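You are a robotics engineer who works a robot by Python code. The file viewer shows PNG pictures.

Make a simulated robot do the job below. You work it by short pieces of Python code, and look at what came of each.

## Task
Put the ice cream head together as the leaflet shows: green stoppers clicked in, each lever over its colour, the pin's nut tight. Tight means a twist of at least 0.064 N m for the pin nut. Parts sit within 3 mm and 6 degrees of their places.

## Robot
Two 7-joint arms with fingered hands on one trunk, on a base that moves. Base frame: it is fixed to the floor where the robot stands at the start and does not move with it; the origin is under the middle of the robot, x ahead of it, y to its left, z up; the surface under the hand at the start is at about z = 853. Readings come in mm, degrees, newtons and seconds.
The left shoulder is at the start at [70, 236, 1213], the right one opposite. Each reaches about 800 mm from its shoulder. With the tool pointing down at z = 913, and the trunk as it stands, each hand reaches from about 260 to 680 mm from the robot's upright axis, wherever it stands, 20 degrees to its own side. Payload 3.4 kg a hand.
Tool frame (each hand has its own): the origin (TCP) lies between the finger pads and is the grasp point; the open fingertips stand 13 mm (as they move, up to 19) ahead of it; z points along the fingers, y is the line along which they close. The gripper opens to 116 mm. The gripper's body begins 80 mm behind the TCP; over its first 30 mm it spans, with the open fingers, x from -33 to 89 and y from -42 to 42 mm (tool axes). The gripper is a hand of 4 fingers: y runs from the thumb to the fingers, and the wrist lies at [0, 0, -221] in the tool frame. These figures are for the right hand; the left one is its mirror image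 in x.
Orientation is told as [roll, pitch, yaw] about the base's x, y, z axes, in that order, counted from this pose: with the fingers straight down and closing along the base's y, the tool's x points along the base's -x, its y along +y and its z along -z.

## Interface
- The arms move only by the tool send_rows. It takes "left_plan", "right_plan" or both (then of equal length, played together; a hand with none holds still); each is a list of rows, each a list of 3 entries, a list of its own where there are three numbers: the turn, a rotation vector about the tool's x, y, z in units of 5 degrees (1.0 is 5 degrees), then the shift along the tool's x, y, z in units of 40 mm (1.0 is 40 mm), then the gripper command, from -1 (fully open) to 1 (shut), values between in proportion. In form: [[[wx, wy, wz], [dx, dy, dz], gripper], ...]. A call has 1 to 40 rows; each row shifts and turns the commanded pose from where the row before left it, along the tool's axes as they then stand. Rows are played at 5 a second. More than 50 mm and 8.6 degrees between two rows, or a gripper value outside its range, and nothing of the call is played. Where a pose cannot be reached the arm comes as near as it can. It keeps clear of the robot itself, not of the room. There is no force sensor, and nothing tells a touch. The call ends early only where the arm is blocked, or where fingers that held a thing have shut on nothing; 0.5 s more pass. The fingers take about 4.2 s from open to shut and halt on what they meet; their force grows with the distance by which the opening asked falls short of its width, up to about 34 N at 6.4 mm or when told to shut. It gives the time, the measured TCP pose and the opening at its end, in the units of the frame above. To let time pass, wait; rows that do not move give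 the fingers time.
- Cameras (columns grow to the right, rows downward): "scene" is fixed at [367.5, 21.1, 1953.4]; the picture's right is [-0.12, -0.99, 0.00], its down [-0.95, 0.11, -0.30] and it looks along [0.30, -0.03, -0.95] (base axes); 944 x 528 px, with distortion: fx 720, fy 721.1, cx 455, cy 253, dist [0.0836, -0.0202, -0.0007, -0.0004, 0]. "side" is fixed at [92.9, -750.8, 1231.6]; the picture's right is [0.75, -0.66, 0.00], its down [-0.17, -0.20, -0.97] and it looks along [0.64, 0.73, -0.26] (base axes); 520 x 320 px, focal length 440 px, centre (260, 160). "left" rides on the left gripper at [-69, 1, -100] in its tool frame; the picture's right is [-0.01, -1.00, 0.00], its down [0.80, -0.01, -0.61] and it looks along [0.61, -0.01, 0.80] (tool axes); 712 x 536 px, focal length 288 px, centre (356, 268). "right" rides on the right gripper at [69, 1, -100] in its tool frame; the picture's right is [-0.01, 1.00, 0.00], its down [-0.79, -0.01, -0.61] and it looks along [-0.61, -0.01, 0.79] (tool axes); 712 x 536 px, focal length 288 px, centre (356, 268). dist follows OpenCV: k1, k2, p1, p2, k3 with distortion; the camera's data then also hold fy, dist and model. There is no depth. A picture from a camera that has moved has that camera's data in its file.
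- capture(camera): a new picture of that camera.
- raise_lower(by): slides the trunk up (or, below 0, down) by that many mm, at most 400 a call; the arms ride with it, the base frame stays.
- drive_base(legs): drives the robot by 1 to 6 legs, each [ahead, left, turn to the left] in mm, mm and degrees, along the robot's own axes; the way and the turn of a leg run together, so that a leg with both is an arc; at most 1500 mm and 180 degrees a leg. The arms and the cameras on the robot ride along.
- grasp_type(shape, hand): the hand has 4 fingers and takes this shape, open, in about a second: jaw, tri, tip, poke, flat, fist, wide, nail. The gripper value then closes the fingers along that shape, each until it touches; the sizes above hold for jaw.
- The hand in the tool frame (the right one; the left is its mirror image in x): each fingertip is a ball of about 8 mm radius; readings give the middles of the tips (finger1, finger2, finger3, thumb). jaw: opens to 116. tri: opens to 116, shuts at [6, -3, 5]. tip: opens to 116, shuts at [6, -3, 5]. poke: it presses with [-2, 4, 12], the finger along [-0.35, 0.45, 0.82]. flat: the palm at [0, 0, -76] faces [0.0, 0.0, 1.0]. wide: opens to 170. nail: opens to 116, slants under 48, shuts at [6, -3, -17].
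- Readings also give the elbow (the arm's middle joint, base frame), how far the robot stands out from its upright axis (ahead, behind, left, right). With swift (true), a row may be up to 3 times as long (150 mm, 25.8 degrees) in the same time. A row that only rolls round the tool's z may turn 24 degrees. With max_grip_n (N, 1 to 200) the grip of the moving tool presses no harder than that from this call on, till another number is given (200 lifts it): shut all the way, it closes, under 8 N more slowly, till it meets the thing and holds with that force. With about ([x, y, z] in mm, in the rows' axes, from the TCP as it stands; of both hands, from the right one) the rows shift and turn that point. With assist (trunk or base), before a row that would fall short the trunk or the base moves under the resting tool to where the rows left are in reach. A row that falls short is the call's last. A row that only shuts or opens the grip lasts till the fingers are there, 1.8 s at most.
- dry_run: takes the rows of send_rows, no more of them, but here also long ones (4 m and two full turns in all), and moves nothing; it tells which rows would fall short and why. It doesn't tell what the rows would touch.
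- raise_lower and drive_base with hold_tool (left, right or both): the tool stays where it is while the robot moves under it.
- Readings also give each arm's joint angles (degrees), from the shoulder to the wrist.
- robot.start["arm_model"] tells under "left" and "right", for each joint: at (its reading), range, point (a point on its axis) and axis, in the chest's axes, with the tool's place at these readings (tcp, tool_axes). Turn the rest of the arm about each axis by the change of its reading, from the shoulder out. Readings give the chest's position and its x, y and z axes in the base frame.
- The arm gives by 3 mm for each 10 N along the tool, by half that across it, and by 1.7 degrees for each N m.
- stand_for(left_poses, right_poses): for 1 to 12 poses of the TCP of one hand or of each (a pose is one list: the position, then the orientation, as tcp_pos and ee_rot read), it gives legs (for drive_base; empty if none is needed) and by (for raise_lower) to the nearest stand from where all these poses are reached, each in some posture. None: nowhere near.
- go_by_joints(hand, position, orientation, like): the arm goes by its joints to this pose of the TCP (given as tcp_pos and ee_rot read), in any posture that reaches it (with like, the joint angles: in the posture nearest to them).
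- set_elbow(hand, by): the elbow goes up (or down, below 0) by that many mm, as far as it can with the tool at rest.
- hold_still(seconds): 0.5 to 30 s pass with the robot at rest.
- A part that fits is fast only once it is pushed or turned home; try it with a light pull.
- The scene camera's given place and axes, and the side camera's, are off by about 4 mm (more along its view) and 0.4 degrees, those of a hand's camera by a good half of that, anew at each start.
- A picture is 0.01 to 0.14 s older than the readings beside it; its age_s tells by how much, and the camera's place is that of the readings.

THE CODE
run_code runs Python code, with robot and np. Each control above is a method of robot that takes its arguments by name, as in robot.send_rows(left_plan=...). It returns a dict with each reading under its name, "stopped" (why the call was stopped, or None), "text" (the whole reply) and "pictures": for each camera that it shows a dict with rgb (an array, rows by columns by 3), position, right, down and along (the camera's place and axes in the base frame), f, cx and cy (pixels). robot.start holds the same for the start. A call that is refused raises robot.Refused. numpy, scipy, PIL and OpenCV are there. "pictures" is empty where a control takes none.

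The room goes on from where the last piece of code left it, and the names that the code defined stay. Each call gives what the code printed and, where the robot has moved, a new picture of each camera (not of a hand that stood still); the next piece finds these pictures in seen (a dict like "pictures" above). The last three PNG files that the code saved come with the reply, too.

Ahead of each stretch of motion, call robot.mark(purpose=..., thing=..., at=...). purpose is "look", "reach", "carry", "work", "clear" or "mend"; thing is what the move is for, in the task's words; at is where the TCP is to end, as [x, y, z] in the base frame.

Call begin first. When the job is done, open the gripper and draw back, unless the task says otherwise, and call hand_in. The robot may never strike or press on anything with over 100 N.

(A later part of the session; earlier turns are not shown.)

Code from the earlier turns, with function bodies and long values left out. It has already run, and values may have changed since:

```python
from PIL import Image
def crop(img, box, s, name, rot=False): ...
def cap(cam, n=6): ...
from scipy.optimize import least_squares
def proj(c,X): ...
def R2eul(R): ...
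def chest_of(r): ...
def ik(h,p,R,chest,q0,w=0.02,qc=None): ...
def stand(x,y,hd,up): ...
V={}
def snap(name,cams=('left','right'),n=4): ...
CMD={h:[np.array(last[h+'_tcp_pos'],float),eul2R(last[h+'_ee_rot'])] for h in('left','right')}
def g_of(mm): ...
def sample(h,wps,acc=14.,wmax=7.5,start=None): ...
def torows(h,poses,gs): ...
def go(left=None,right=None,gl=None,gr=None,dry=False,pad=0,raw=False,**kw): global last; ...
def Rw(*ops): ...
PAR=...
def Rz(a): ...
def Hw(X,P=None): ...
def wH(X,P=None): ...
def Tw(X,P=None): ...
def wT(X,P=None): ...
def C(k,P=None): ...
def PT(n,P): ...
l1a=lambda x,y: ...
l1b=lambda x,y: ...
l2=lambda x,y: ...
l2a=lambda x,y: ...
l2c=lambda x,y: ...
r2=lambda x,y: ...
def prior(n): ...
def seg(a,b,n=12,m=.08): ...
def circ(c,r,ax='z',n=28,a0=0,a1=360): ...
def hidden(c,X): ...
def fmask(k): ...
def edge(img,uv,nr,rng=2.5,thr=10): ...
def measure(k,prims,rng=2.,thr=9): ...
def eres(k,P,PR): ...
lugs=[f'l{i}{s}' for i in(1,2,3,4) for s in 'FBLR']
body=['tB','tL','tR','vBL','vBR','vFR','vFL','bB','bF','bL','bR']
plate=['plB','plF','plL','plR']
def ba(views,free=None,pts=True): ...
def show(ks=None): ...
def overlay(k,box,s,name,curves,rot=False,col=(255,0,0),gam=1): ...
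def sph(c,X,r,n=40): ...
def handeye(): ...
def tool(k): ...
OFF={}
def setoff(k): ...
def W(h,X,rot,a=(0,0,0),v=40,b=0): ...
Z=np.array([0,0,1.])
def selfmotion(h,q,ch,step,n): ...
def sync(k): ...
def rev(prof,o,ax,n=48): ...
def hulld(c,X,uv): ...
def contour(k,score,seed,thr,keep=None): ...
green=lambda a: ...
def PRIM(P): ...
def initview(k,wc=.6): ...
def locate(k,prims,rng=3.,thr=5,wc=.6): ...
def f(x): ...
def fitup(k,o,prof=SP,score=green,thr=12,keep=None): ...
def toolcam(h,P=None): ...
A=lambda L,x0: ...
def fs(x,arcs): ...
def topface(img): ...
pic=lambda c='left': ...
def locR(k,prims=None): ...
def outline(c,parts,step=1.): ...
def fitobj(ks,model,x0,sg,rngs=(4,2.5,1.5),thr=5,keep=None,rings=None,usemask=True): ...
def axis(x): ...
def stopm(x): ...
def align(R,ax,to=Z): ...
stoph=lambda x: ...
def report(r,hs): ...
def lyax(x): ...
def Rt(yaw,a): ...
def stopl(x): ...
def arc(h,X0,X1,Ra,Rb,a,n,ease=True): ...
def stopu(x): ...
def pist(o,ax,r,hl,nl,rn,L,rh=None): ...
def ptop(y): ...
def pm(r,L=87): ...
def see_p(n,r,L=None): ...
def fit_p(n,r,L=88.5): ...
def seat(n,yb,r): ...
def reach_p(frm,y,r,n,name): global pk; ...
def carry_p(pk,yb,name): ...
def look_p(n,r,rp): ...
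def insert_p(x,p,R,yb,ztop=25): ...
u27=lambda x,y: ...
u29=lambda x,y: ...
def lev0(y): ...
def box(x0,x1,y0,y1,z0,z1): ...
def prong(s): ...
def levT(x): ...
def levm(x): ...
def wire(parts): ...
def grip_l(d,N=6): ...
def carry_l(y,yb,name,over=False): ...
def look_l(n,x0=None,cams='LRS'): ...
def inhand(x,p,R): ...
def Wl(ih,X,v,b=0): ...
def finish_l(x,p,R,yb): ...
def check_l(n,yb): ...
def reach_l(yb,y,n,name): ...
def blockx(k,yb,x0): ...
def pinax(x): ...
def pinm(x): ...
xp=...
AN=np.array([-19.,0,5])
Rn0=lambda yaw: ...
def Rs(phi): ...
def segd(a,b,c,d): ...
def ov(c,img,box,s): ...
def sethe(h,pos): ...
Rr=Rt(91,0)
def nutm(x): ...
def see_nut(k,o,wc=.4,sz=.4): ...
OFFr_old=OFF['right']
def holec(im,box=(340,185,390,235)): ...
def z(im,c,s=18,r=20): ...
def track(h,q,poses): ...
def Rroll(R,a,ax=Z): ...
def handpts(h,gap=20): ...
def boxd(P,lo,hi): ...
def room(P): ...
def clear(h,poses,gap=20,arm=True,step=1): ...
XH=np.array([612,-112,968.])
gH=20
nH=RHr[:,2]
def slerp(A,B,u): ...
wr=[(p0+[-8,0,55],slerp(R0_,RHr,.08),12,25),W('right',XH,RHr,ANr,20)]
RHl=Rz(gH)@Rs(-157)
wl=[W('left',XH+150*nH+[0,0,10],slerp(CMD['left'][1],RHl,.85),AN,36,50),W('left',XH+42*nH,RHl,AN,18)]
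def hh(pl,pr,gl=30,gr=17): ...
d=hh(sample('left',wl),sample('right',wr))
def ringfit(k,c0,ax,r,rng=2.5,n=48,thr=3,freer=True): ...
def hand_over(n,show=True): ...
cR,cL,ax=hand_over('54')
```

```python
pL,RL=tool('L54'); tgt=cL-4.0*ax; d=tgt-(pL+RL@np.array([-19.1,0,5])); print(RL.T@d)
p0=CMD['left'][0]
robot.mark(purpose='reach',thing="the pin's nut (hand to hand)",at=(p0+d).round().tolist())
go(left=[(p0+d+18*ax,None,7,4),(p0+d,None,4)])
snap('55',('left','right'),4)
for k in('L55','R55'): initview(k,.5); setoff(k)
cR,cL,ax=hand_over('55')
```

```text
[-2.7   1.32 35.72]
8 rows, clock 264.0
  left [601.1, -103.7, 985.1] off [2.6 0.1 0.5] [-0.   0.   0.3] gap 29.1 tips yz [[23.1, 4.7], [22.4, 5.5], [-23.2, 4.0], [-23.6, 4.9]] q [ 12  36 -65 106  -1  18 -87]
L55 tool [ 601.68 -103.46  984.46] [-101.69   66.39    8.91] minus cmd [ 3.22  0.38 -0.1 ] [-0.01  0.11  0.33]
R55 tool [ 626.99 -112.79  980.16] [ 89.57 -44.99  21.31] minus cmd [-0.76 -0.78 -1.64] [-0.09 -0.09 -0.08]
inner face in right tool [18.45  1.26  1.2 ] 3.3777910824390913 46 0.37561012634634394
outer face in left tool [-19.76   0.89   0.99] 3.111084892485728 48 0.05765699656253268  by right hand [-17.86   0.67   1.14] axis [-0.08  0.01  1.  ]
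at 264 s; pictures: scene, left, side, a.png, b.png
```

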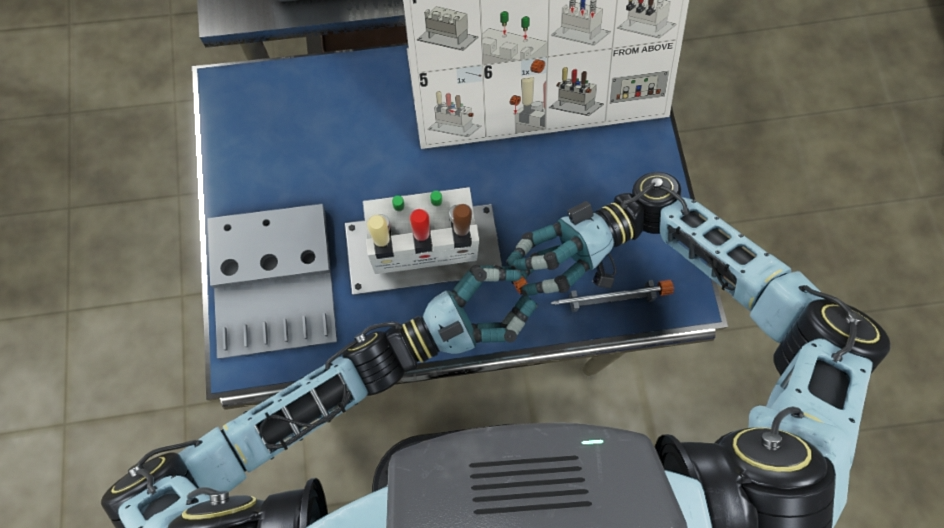

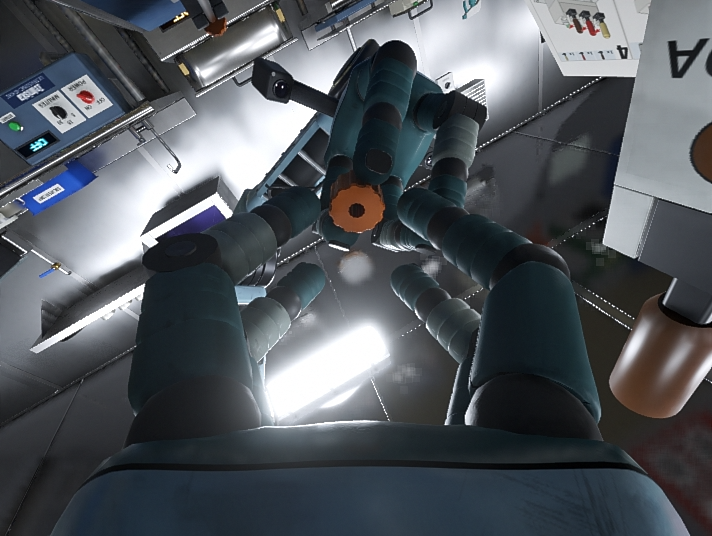

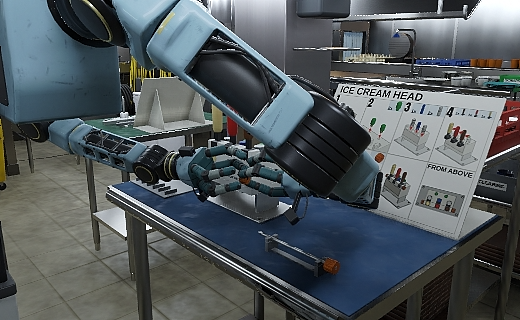

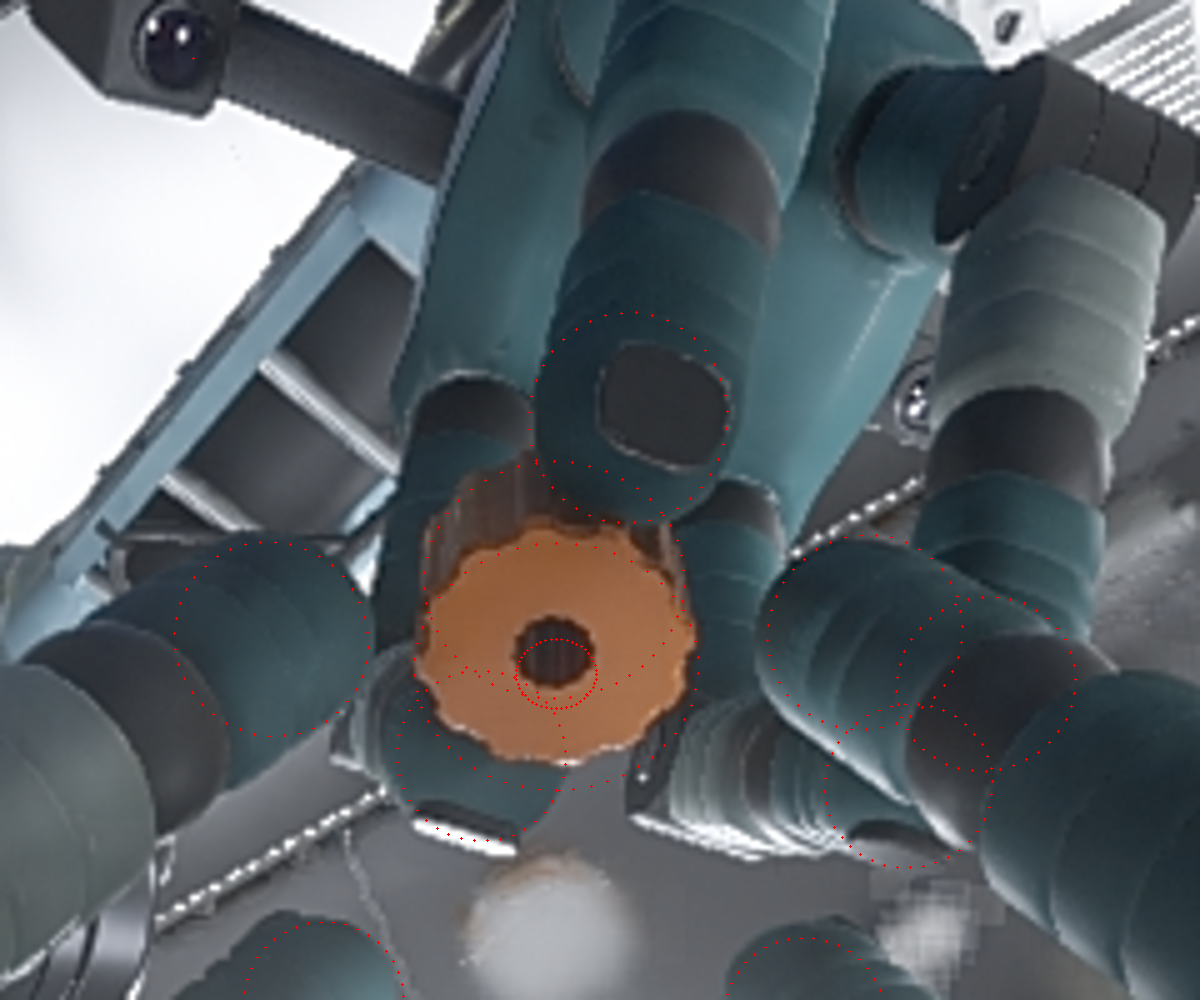

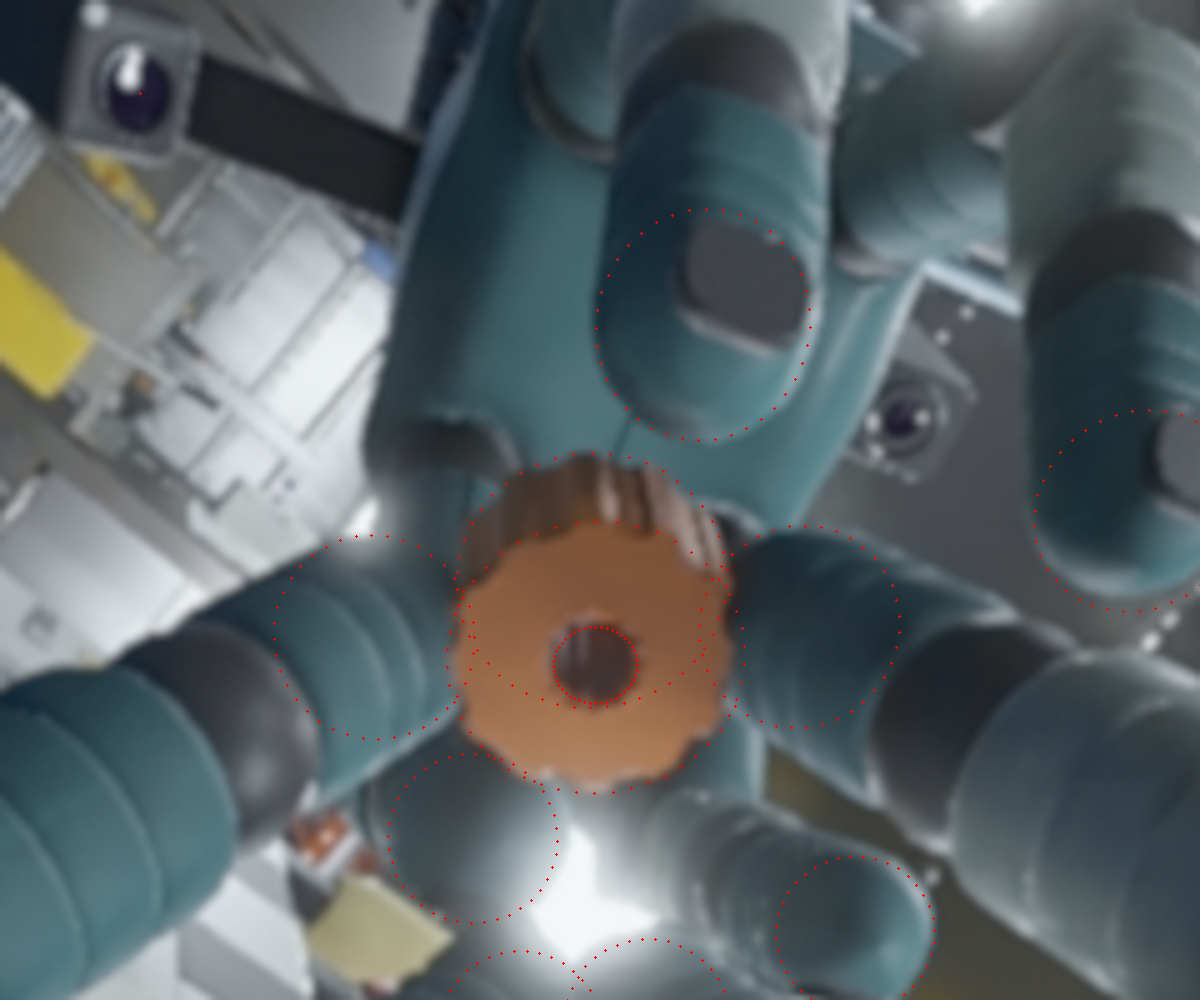

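```python
pL,RL=tool('L55')
go(left=[(CMD['left'][0]+RL@[-1.0,1.0,0.1],None,5)],gl=0,max_grip_n=4,pad=7)
snap('56',('left','right'),4)
for k in('L56','R56'): initview(k,.6); setoff(k)
cR,cL,ax=hand_over('56')
```

```text
8 rows, clock 266.0
  left [602.2, -102.6, 983.6] off [4.2 1.6 0.3] [-0.   0.   0.3] gap 10.9 tips yz [[18.3, 5.0], [5.9, 5.3], [-7.3, 4.5], [-15.7, 4.4]] q [ 12  36 -65 106  -1  19 -87]
L56 tool [ 601.66 -103.31  983.46] [-101.83   66.32    8.82] minus cmd [3.63 0.91 0.2 ] [-0.06  0.03  0.38]
R56 tool [ 627.05 -112.86  980.1 ] [ 89.57 -45.02  21.31] minus cmd [-0.7  -0.85 -1.7 ] [-0.08 -0.11 -0.09]
inner face in right tool [18.5  1.1  1.2] 3.420910227923485 46 0.46894416372585723
outer face in left tool [-18.34   0.48   1.33] 3.126510892897558 48 0.0728085699403912  by right hand [-17.19   0.32   1.43] axis [-0.08  0.01  1.  ]
at 266 s; pictures: scene, left, side, a.png, b.png
```

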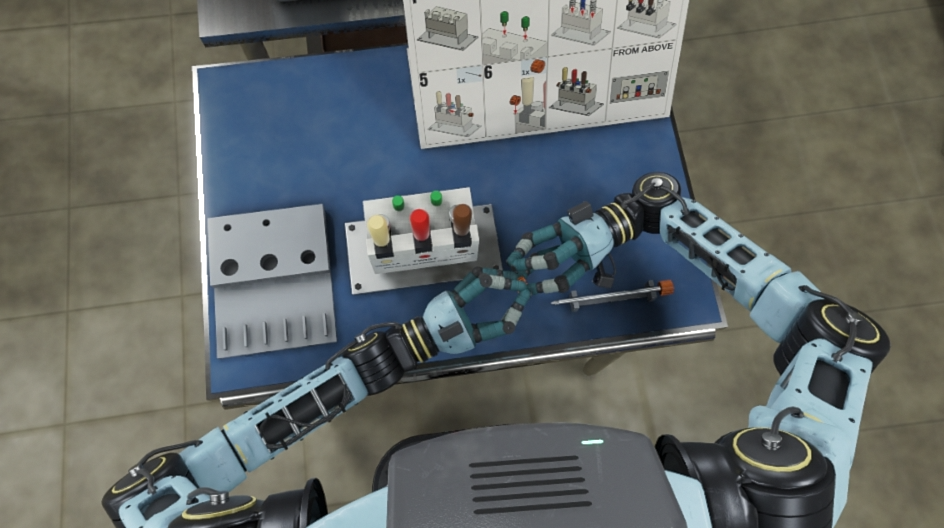

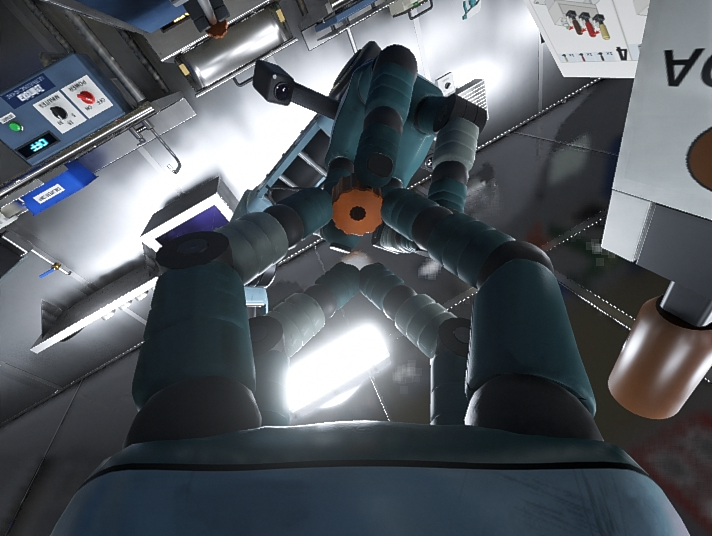

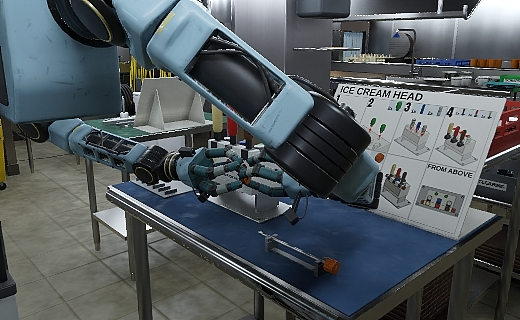

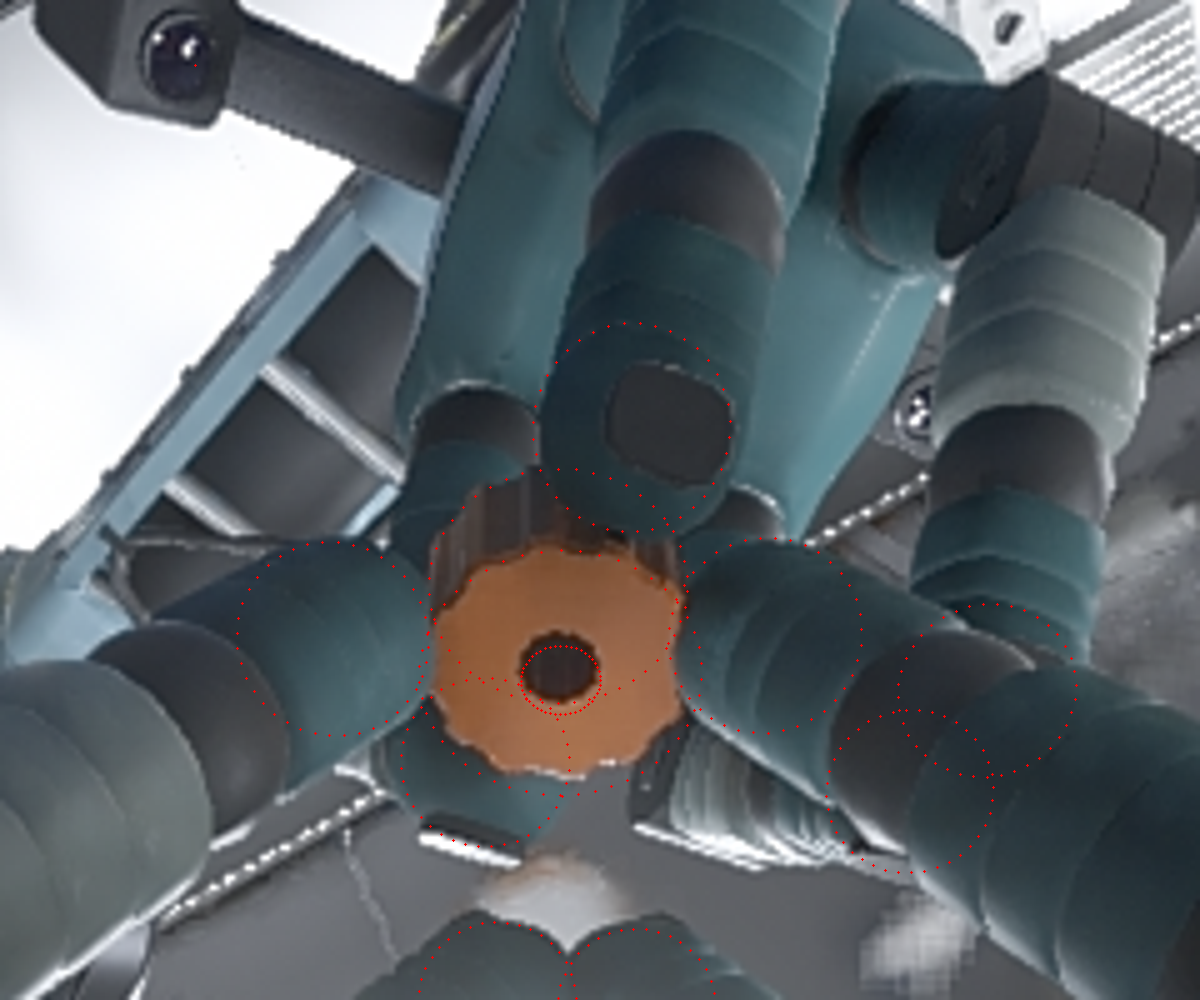

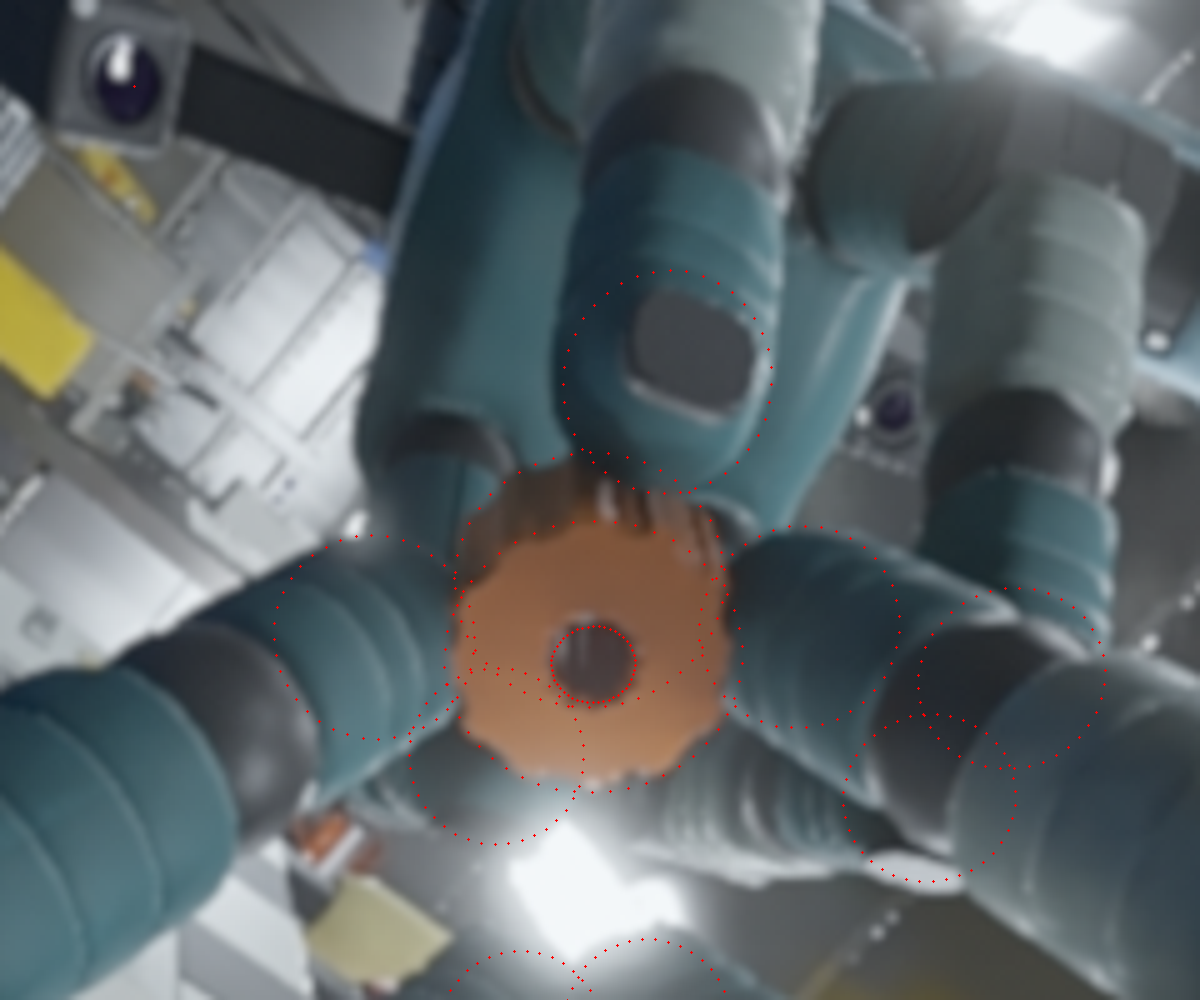

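```python
print(xp)
aN=np.array([-18.65,.5,5.])
OFF['left']=(np.array([2.5,.8,.2]),OFF['left'][1]); OFF['right']=(np.array([-1.3,.3,-.8]),OFFr_old[1])
pl0,Rl0=CMD['left']; pr0,Rr0=CMD['right']
wl=[(pl0+nH*14,None,7,4),W('left',[575,60,985],Rz(10)@Rs(-215),aN,36,50),W('left',[610,150,991],Rz(4)@Rs(-280),aN,36,40),W('left',Hw([-33,147,13.3]),Rs(-345),aN,30)]
gp=np.array([604.15,-324.5,880.6])
wr=[(pr0-nH*14,None,7,4),W('right',gp+Z*32,Rr,(0,0,0),30)]
clear('left',sample('left',wl),17); clear('right',sample('right',wr),34); print(hh(sample('left',wl),sample('right',wr),17,26))
go(left=wl,right=wr,dry=True)
```

```text
[ 604.33 -334.53  876.26    1.05    0.14   10.72   25.81    2.16  168.91]
left 30 {'head': (30, 0, 12), 'tops': (62, 0, 12), 'levers': (36, 0, 12), 'table': (30, 3, 50), 'tray': (45, 4, 54), 'stand': (81, 0, 0), 'board': (275, 0, 50)}
   q end [ 48.  60. -85.  75.  -5.  72. 128.] min margin (31, np.float64(0.0))
right 17 {'head': (36, 0, 24), 'tops': (63, 0, 24), 'levers': (54, 0, 24), 'table': (46, 16, 0), 'tray': (277, 0, 24), 'stand': (13, 16, 0), 'board': (154, 1, 54)}
   q end [  50.   78.  -76.  123. -111.   73.   46.] min margin (21, np.float64(0.0))
[  6.  17.  28.  49.  80. 108. 137. 169. 202. 236. 268. 297. 324. 348. 372. 378. 385. 395. 404. 411. 416. 418. 421. 423. 426. 430. 433. 436. 438.
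 438.]
30 rows every row is in reach
left fingertips at the last pose, as now bent (base frame): [[699.0, 167.0, 996.0], [697.0, 170.0, 956.0], [684.0, 171.0, 953.0], [666.0, 168.0, 987.0]]
right fingertips at the last pose, as now bent (base frame): [[588.0, -344.0, 907.0], [598.0, -306.0, 908.0], [610.0, -306.0, 908.0], [620.0, -344.0, 907.0]]
at 266 s; pictures: scene, side
```

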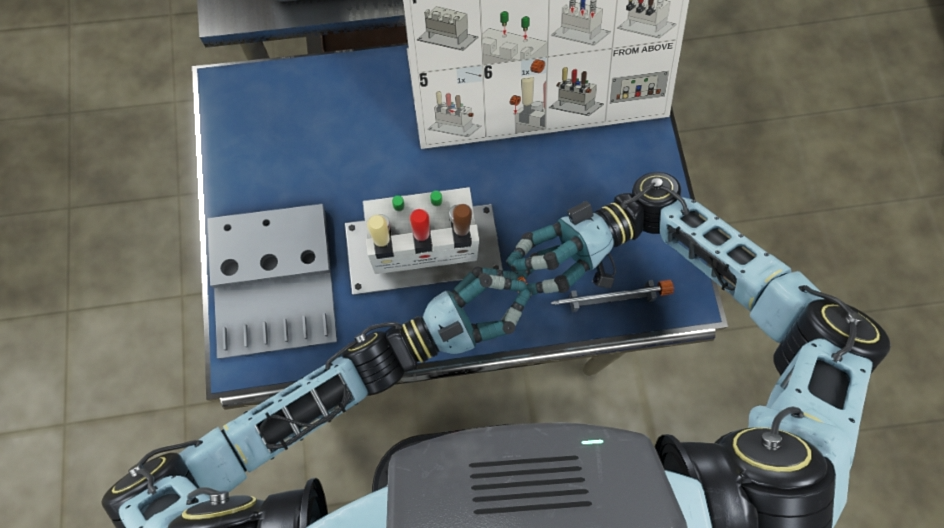

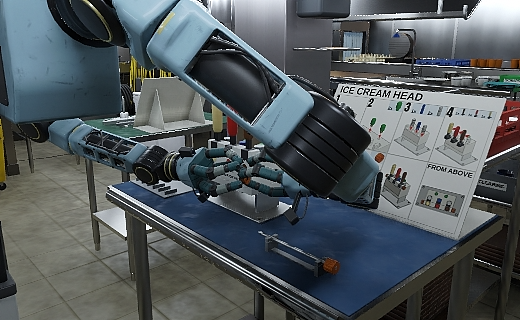

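```python
wl=[(pl0+nH*14,None,7,4),W('left',[585,60,985],Rz(10)@Rs(-215),aN,32,50),W('left',[612,152,991],Rz(4)@Rs(-280),aN,32,40),W('left',Hw([-33,147,13.3]),Rs(-355),aN,30)]
clear('left',sample('left',wl),17,arm=False)
robot.mark(purpose='clear',thing="the pin's nut (hand to hand)",at=(pr0-nH*14).round().tolist())
h0=holec(V['L56']['rgb'],(333,188,383,238))
go(gr=26); h1_=holec(cap('left',3)['rgb'],(333,188,383,238)); print(h0,h1_)
assert np.abs(h1_-h0)[:2].max()<4
robot.mark(purpose='reach',thing='the pin',at=gp.round().tolist())
go(left=wl,right=wr,gr=[26,33])
snap('57',('left','right','scene','side'),4); print(holec(V['L57']['rgb'],(333,188,383,238)))
```

```text
left 31 {'head': (27, 10, 28), 'tops': (59, 9, 28), 'levers': (29, 8, 28), 'table': (30, 3, 50), 'tray': (44, 4, 54), 'stand': (81, 0, 0), 'board': (275, 0, 50)}
1 rows, clock 267.0
  right [626.3, -112.3, 981.2] off [-1.5 -0.3 -0.6] [ 0.  -0.2 -0. ] gap 27.0 tips yz [[23.2, 5.4], [19.0, 4.2], [-19.1, 4.5], [-21.9, 5.2]] q [ 36  45 -65  75 -29  82  21]
[357.25 212.82 170.43] [356.98 212.71 169.54]
31 rows, clock 273.6
  left [682.0, 173.9, 974.5] off [1.3 1.8 1.6] [ 0.2 -0.1  0.3] gap 11.2 tips yz [[18.3, 5.0], [5.0, 4.2], [-7.3, 4.5], [-15.9, 4.1]] q [  60   60 -103   75    3   72  133]
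  right [604.0, -325.0, 912.3] off [-1.4 -0.2 -1.1] [ 0.1 -0.1 -0.2] gap 33.1 tips yz [[24.8, 3.6], [24.6, 3.9], [-24.9, 4.0], [-24.9, 5.3]] q [  49   78  -76  123 -112   72   47]
[355.44 213.03 172.82]
at 274 s; pictures: scene, right, left, side
```

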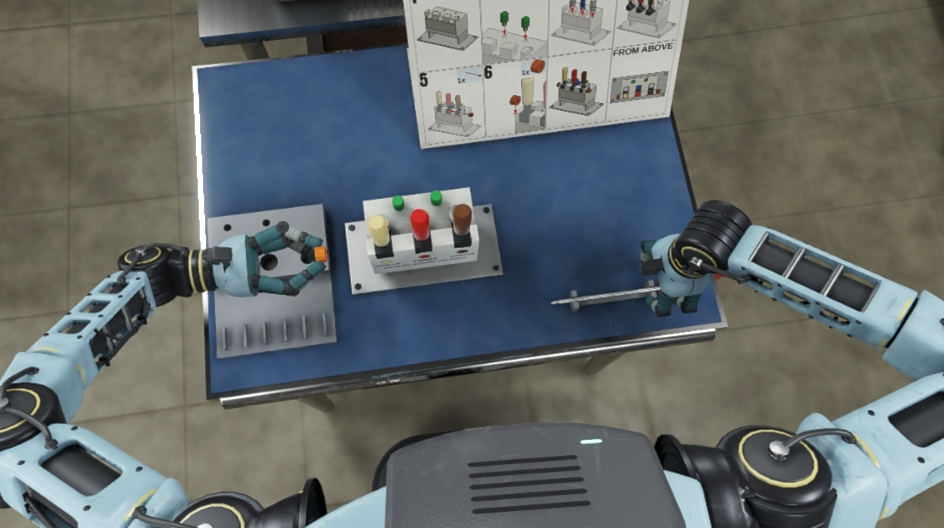

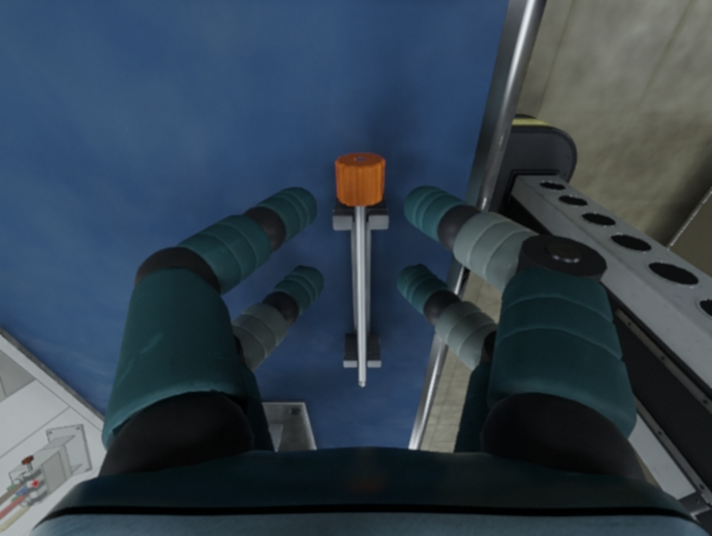

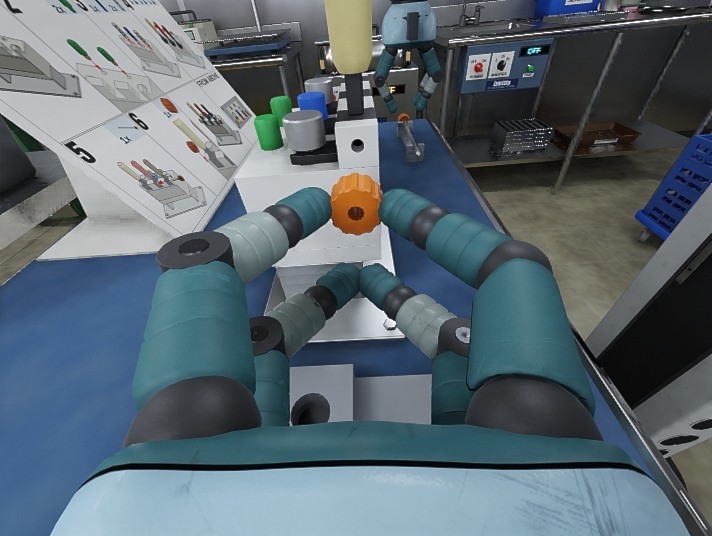

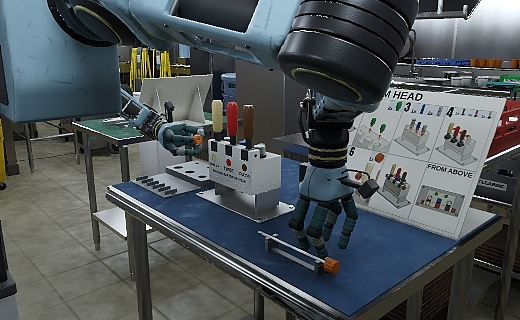

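```python
initview('R57',.4); setoff('R57')
locate('L57',body+lugs+plate+['pinL'] if 'pinL' in PRIM(PAR) else body+lugs+plate,wc=.4); setoff('L57'); print(list(PRIM(PAR)))
x0=np.array([604.3,-334.5,876.3,1.05,0,10.9,18,2.5,170])
xp2=fitobj(['R57','R51','D51','S51'],pinm,x0,[2,2,2,.5,.1,.3,1,.2,1.5],rngs=(3,2,1.5))
p,R=tool('R57'); print('in tool',R.T@(xp2[:3]-p),R.T@pinax(xp2), R.T@(xp2[:3]+xp2[8]*pinax(xp2)-p))
def pinw(x): 
    m=pinm(x); return m[0]+m[1]+[np.linspace(m[1][0][i],m[1][1][i],40) for i in(0,24)]
overlay('R57',(290,130,430,400),5,'a.png',pinw(xp2),gam=.7)
overlay('R51',(500,120,640,260),7,'b.png',pinw(xp2),gam=.7)
overlay('D51',(240,220,360,290),10,'c.png',pinw(xp2),gam=.7)
```

```text
R57 tool [ 604.75 -325.22  911.84] [-0.37 -0.02 90.64] minus cmd [-0.7  -0.42 -1.56] [-0.07 -0.14 -0.16]
L57 140 edge pts, px 0.31 [-0.22 -0.06  1.32  0.08 -0.17 -0.03]
L57 tool [684.09 173.53 973.51] [  44.26  -82.78 -133.43] minus cmd [3.35 1.4  0.65] [0.33 0.   0.02]
['p1', 'p2', 'p3', 'h1', 'h2', 'pinR', 'pinL', 'pin1', 'pin2', 'pin3', 'tB', 'tL', 'tR', 'vBL', 'vBR', 'vFR', 'vFL', 'bB', 'bF', 'bL', 'bR', 'l1F', 'l1B', 'l1L', 'l1R', 'l2F', 'l2B', 'l2L', 'l2R', 'l3F', 'l3B', 'l3L', 'l3R', 'l4F', 'l4B', 'l4L', 'l4R', 'plB', 'plF', 'plL', 'plR', 'TB', 'TF', 'TL', 'TR', 'T2F', 'T2L', 'T2R', 'TBb', 'TB2', 'TvL', 'TvR']
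fit [ 605.23 -335.03  876.92    1.13   -0.02   11.14   17.88    2.18  168.81] +- [0.03 0.09 0.08 0.02 0.05 0.04 0.1  0.01 0.27] {'R57': 531, 'R51': 507, 'D51': 185, 'S51': 249} res 0.21
in tool [ 9.83 -0.15 34.92] [-1.    0.01  0.  ] [-158.97    1.29   35.01]
at 274 s; pictures: a.png, b.png, c.png
```

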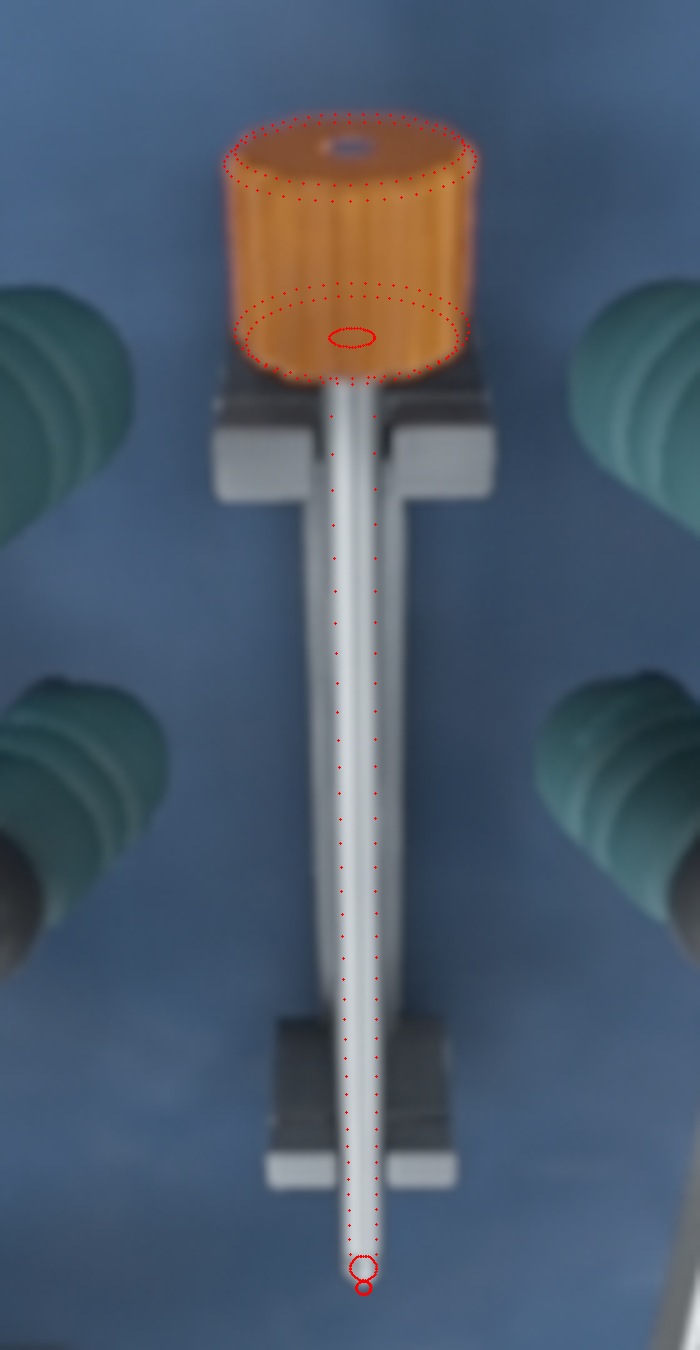

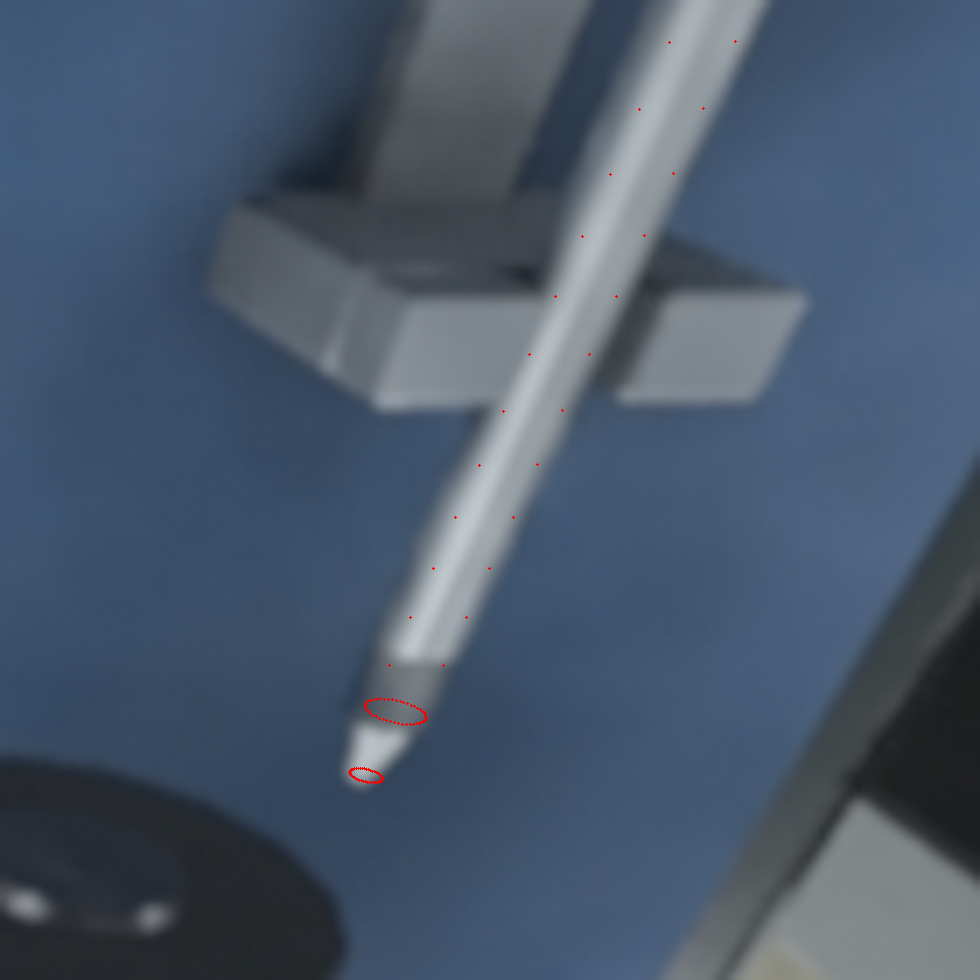

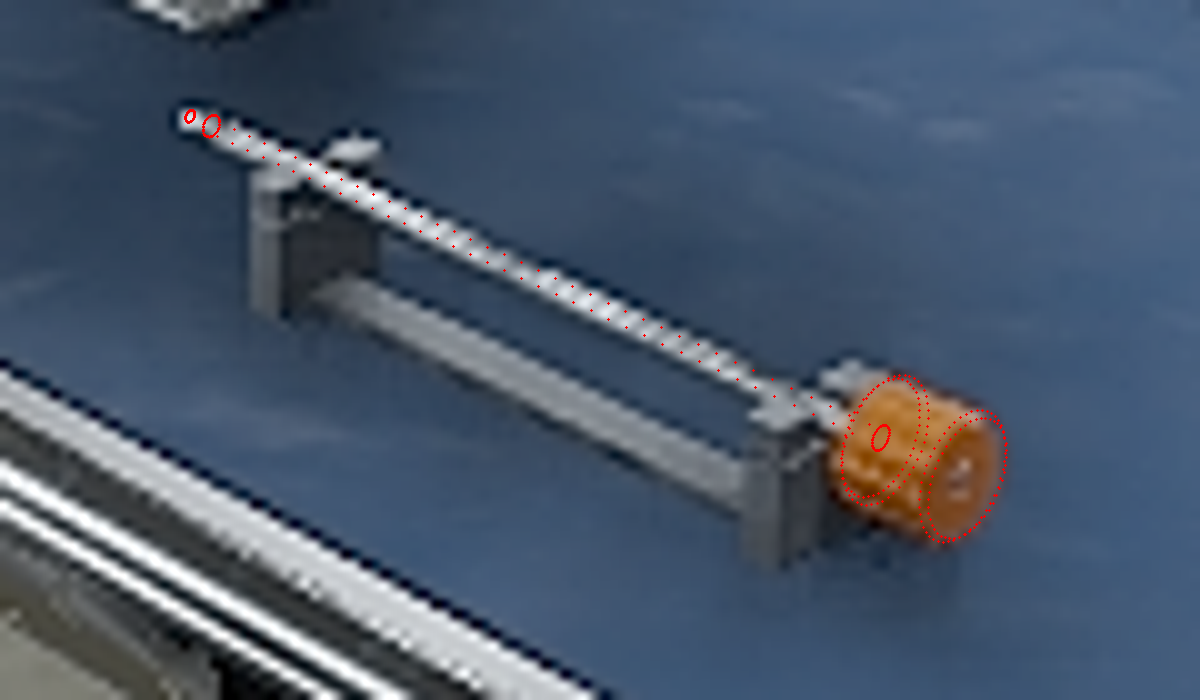

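```python
Rp_=Rt(90+xp2[3],0)
go(right=[W('right',xp2[:3],Rp_,[10,0.3,4.6],9)])
snap('58',('right','side','left'),4)
initview('R58',.5); setoff('R58')
for i in range(6): PAR[f'L58_{i}']=PAR[f'L57_{i}']
V['L58'].update({a:V['L57'][a] for a in('position','right','down','along')})
xp3=fitobj(['R57','R58'],pinm,xp2,[2,2,2,.5,.03,.3,1,.2,.5],rngs=(3,2,1.5))
p,R=tool('R58'); print('in tool',R.T@(xp3[:3]-p),R.T@(xp3[:3]+xp3[8]*pinax(xp3)-p))
tr=[p+R@t for t in V['R58']['tips']]
overlay('R58',(290,150,430,450),4.5,'a.png',pinw(xp3)+[sph(C('R58'),t,7.5) for t in tr],gam=.7)
overlay('D58',(290,230,360,290),14,'b.png',pinw(xp3)+[sph(C('D58'),t,7.5) for t in tr],gam=.7)
overlay('L58',(370,90,440,170),12,'c.png',pinw(xp3)[:4]+[sph(C('L58'),t,7.5) for t in tr],gam=.7)
```

```text
4 rows, clock 274.9
  right [605.3, -326.1, 882.4] off [-0.7 -1.5 -0.7] [ 0.1 -0.3 -0.1] gap 33.1 tips yz [[24.8, 3.6], [24.6, 3.9], [-24.9, 4.0], [-24.9, 5.3]] q [  47   76  -78  119 -115   69   46]
R58 tool [ 605.16 -325.58  881.66] [-0.17 -0.02 91.15] minus cmd [-0.87 -0.97 -1.42] [-0.05 -0.31 -0.13]
fit [ 604.87 -334.03  874.25    1.03   -0.     11.27   18.36    2.35  169.08] +- [0.02 0.22 0.4  0.02 0.03 0.05 0.1  0.02 0.44] {'R57': 519, 'R58': 562} res 0.43
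in tool [8.45 0.48 7.41] [-160.64    0.11    7.48]
at 275 s; pictures: scene, right, side, a.png, b.png, c.png
```

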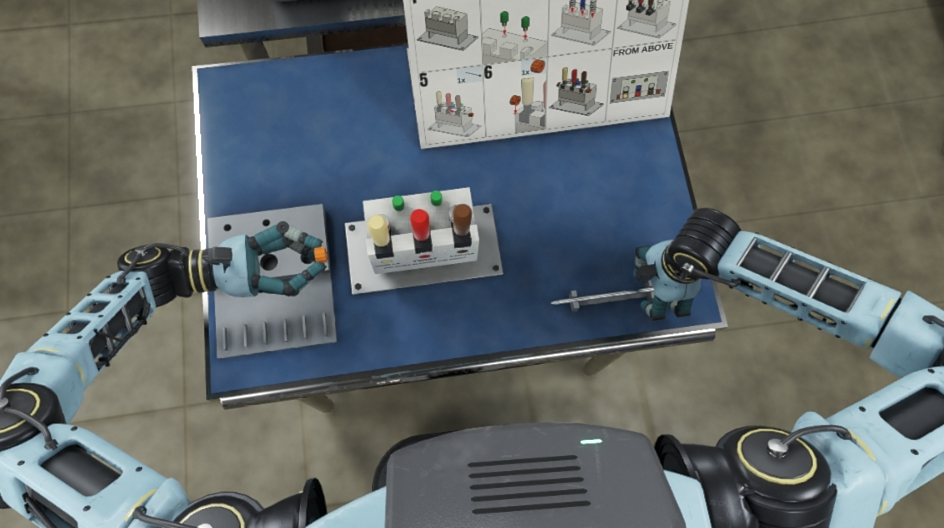

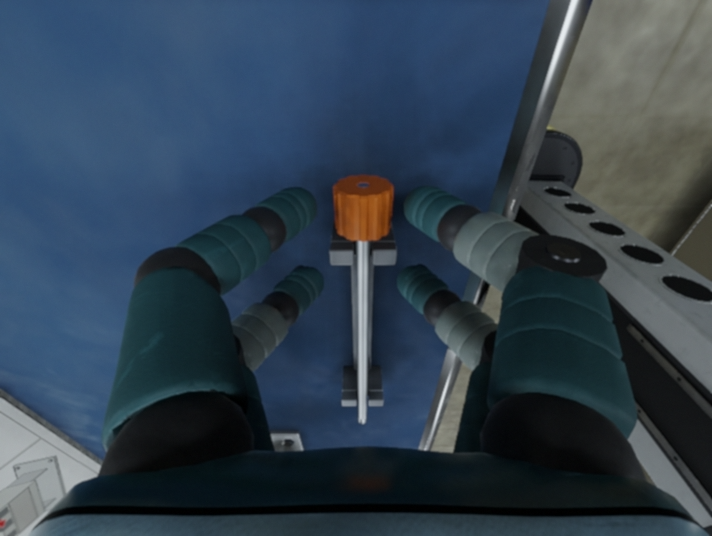

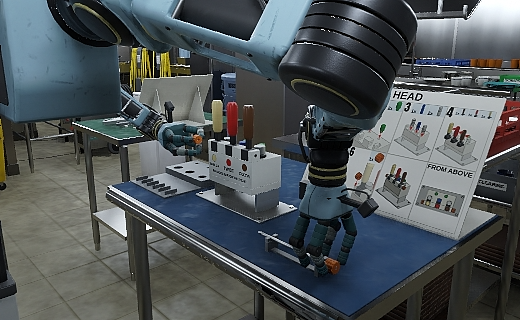

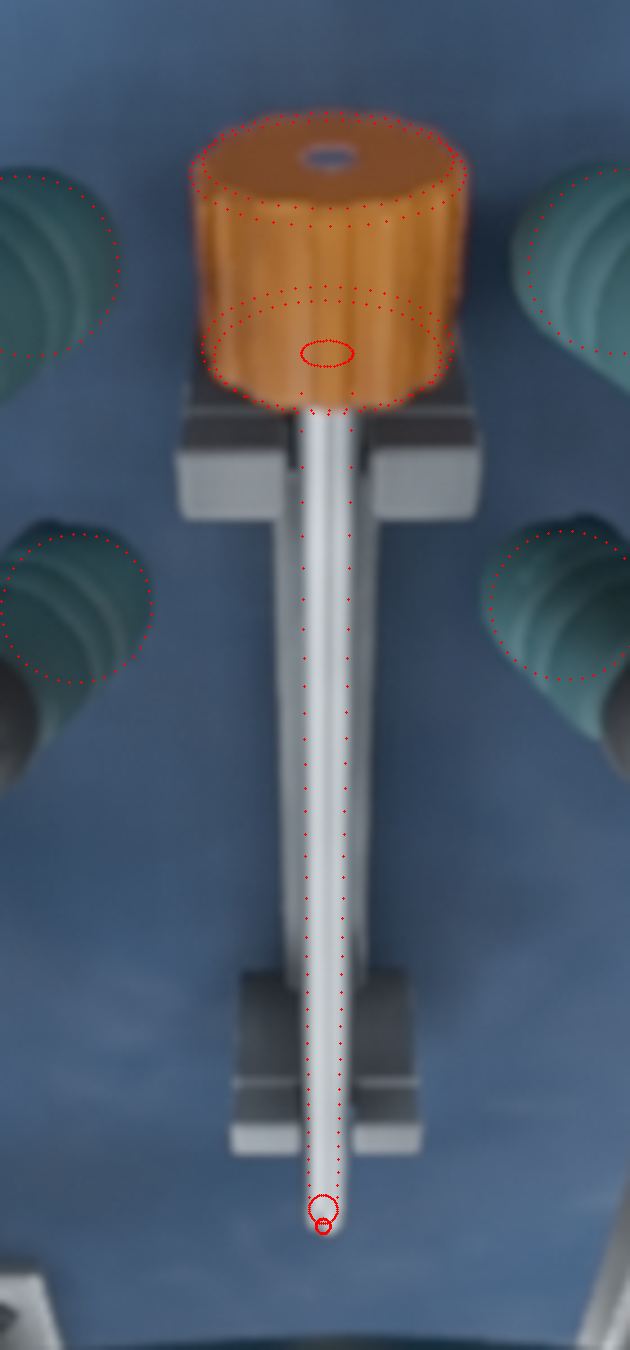

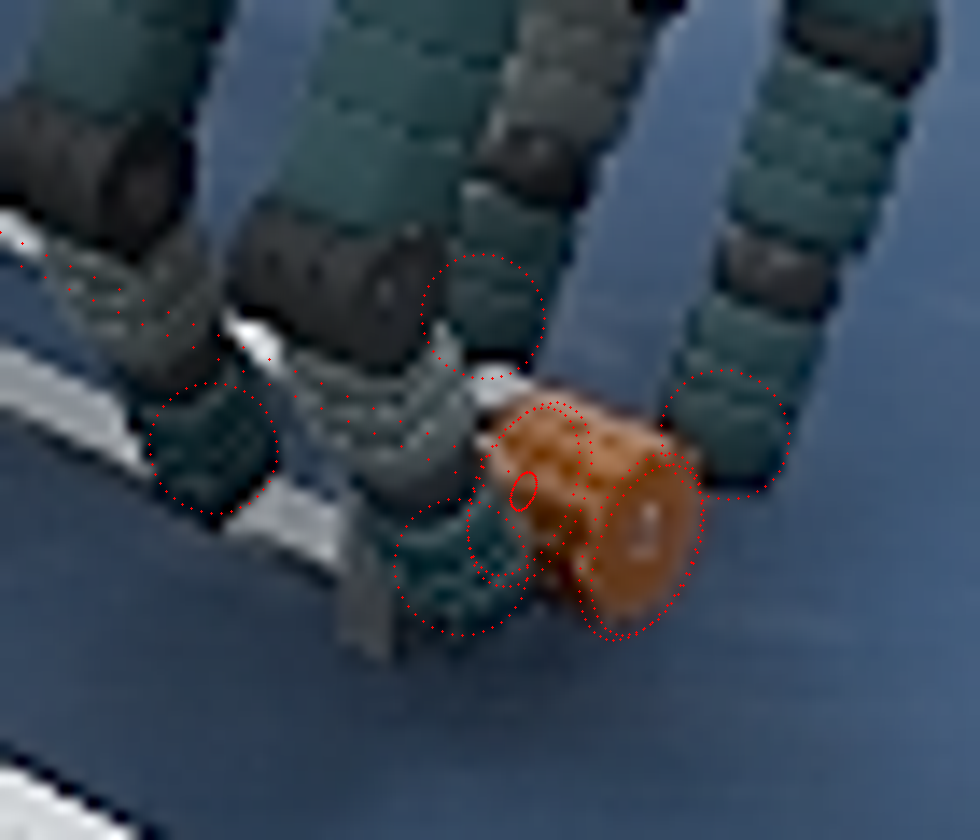

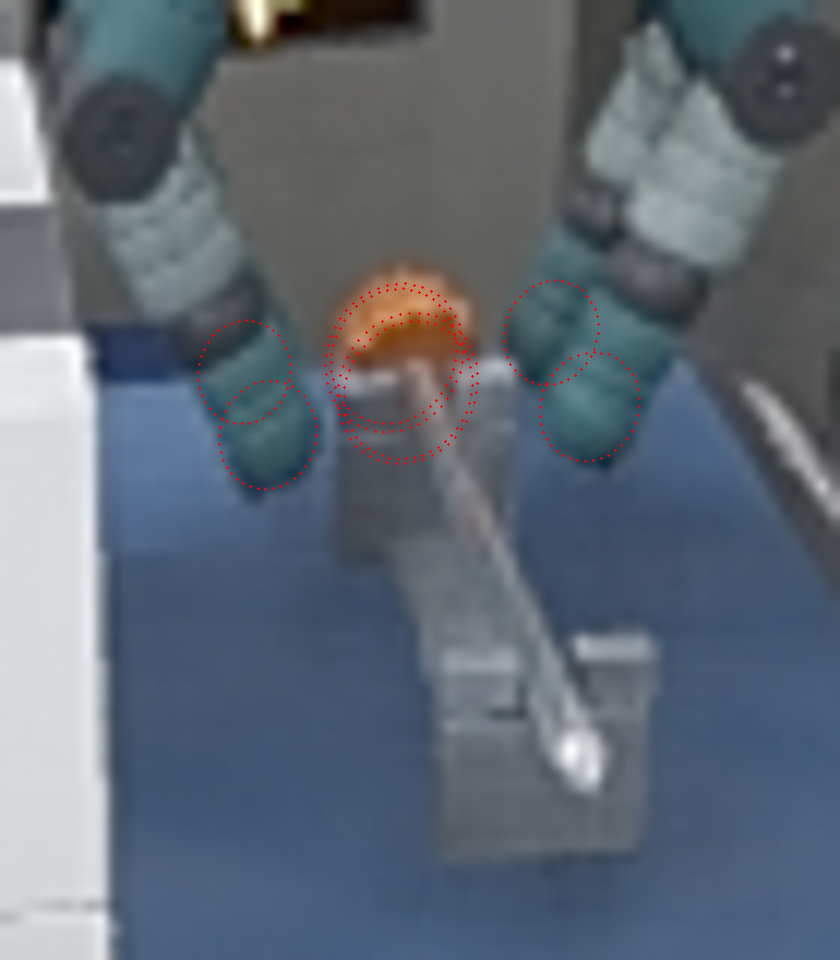

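```python
go(right=[(CMD['right'][0]+Rp_@[0,.6,1.0],None,5)],gr=0,max_grip_n=6,pad=7); ra=cap('right',4)['rgb']; la=cap('left',3)['rgb']
robot.mark(purpose='carry',thing='the pin',at=Hw([-33,-78-12-160,18.3]).round().tolist())
go(right=[(CMD['right'][0]+Z*14,None,5)]); snap('59',('right','side','left','scene'),4)
Image.fromarray(np.hstack([np.array(Image.fromarray((255*(im/255)**.7).astype(np.uint8)).crop((300,160,420,450)).resize((480,1160),Image.BICUBIC)) for im in (V['R58']['rgb'],ra,V['R59']['rgb'])])).save('a.png')
Image.fromarray(np.hstack([np.array(Image.fromarray((255*(im/255)**.7).astype(np.uint8)).crop((375,90,435,170)).resize((480,640),Image.BICUBIC)) for im in (V['L58']['rgb'],la,V['L59']['rgb'])])).save('b.png')
```

```text
8 rows, clock 277.1
  right [604.9, -325.1, 880.3] off [-0.5 -0.5 -1.8] [ 0.1 -0.3  0. ] gap 13.0 tips yz [[16.1, 3.4], [7.8, 5.5], [-9.3, 3.5], [-16.2, 4.1]] q [  47   75  -78  119 -115   69   46]
4 rows, clock 278.5
  right [604.4, -326.1, 894.9] off [-1.  -1.5 -1.2] [ 0.1 -0.3 -0.1] gap 12.8 tips yz [[17.0, 4.1], [7.8, 5.5], [-9.3, 3.5], [-16.3, 3.9]] q [  48   77  -77  121 -114   71   46]
at 279 s; pictures: scene, right, side, a.png, b.png
```

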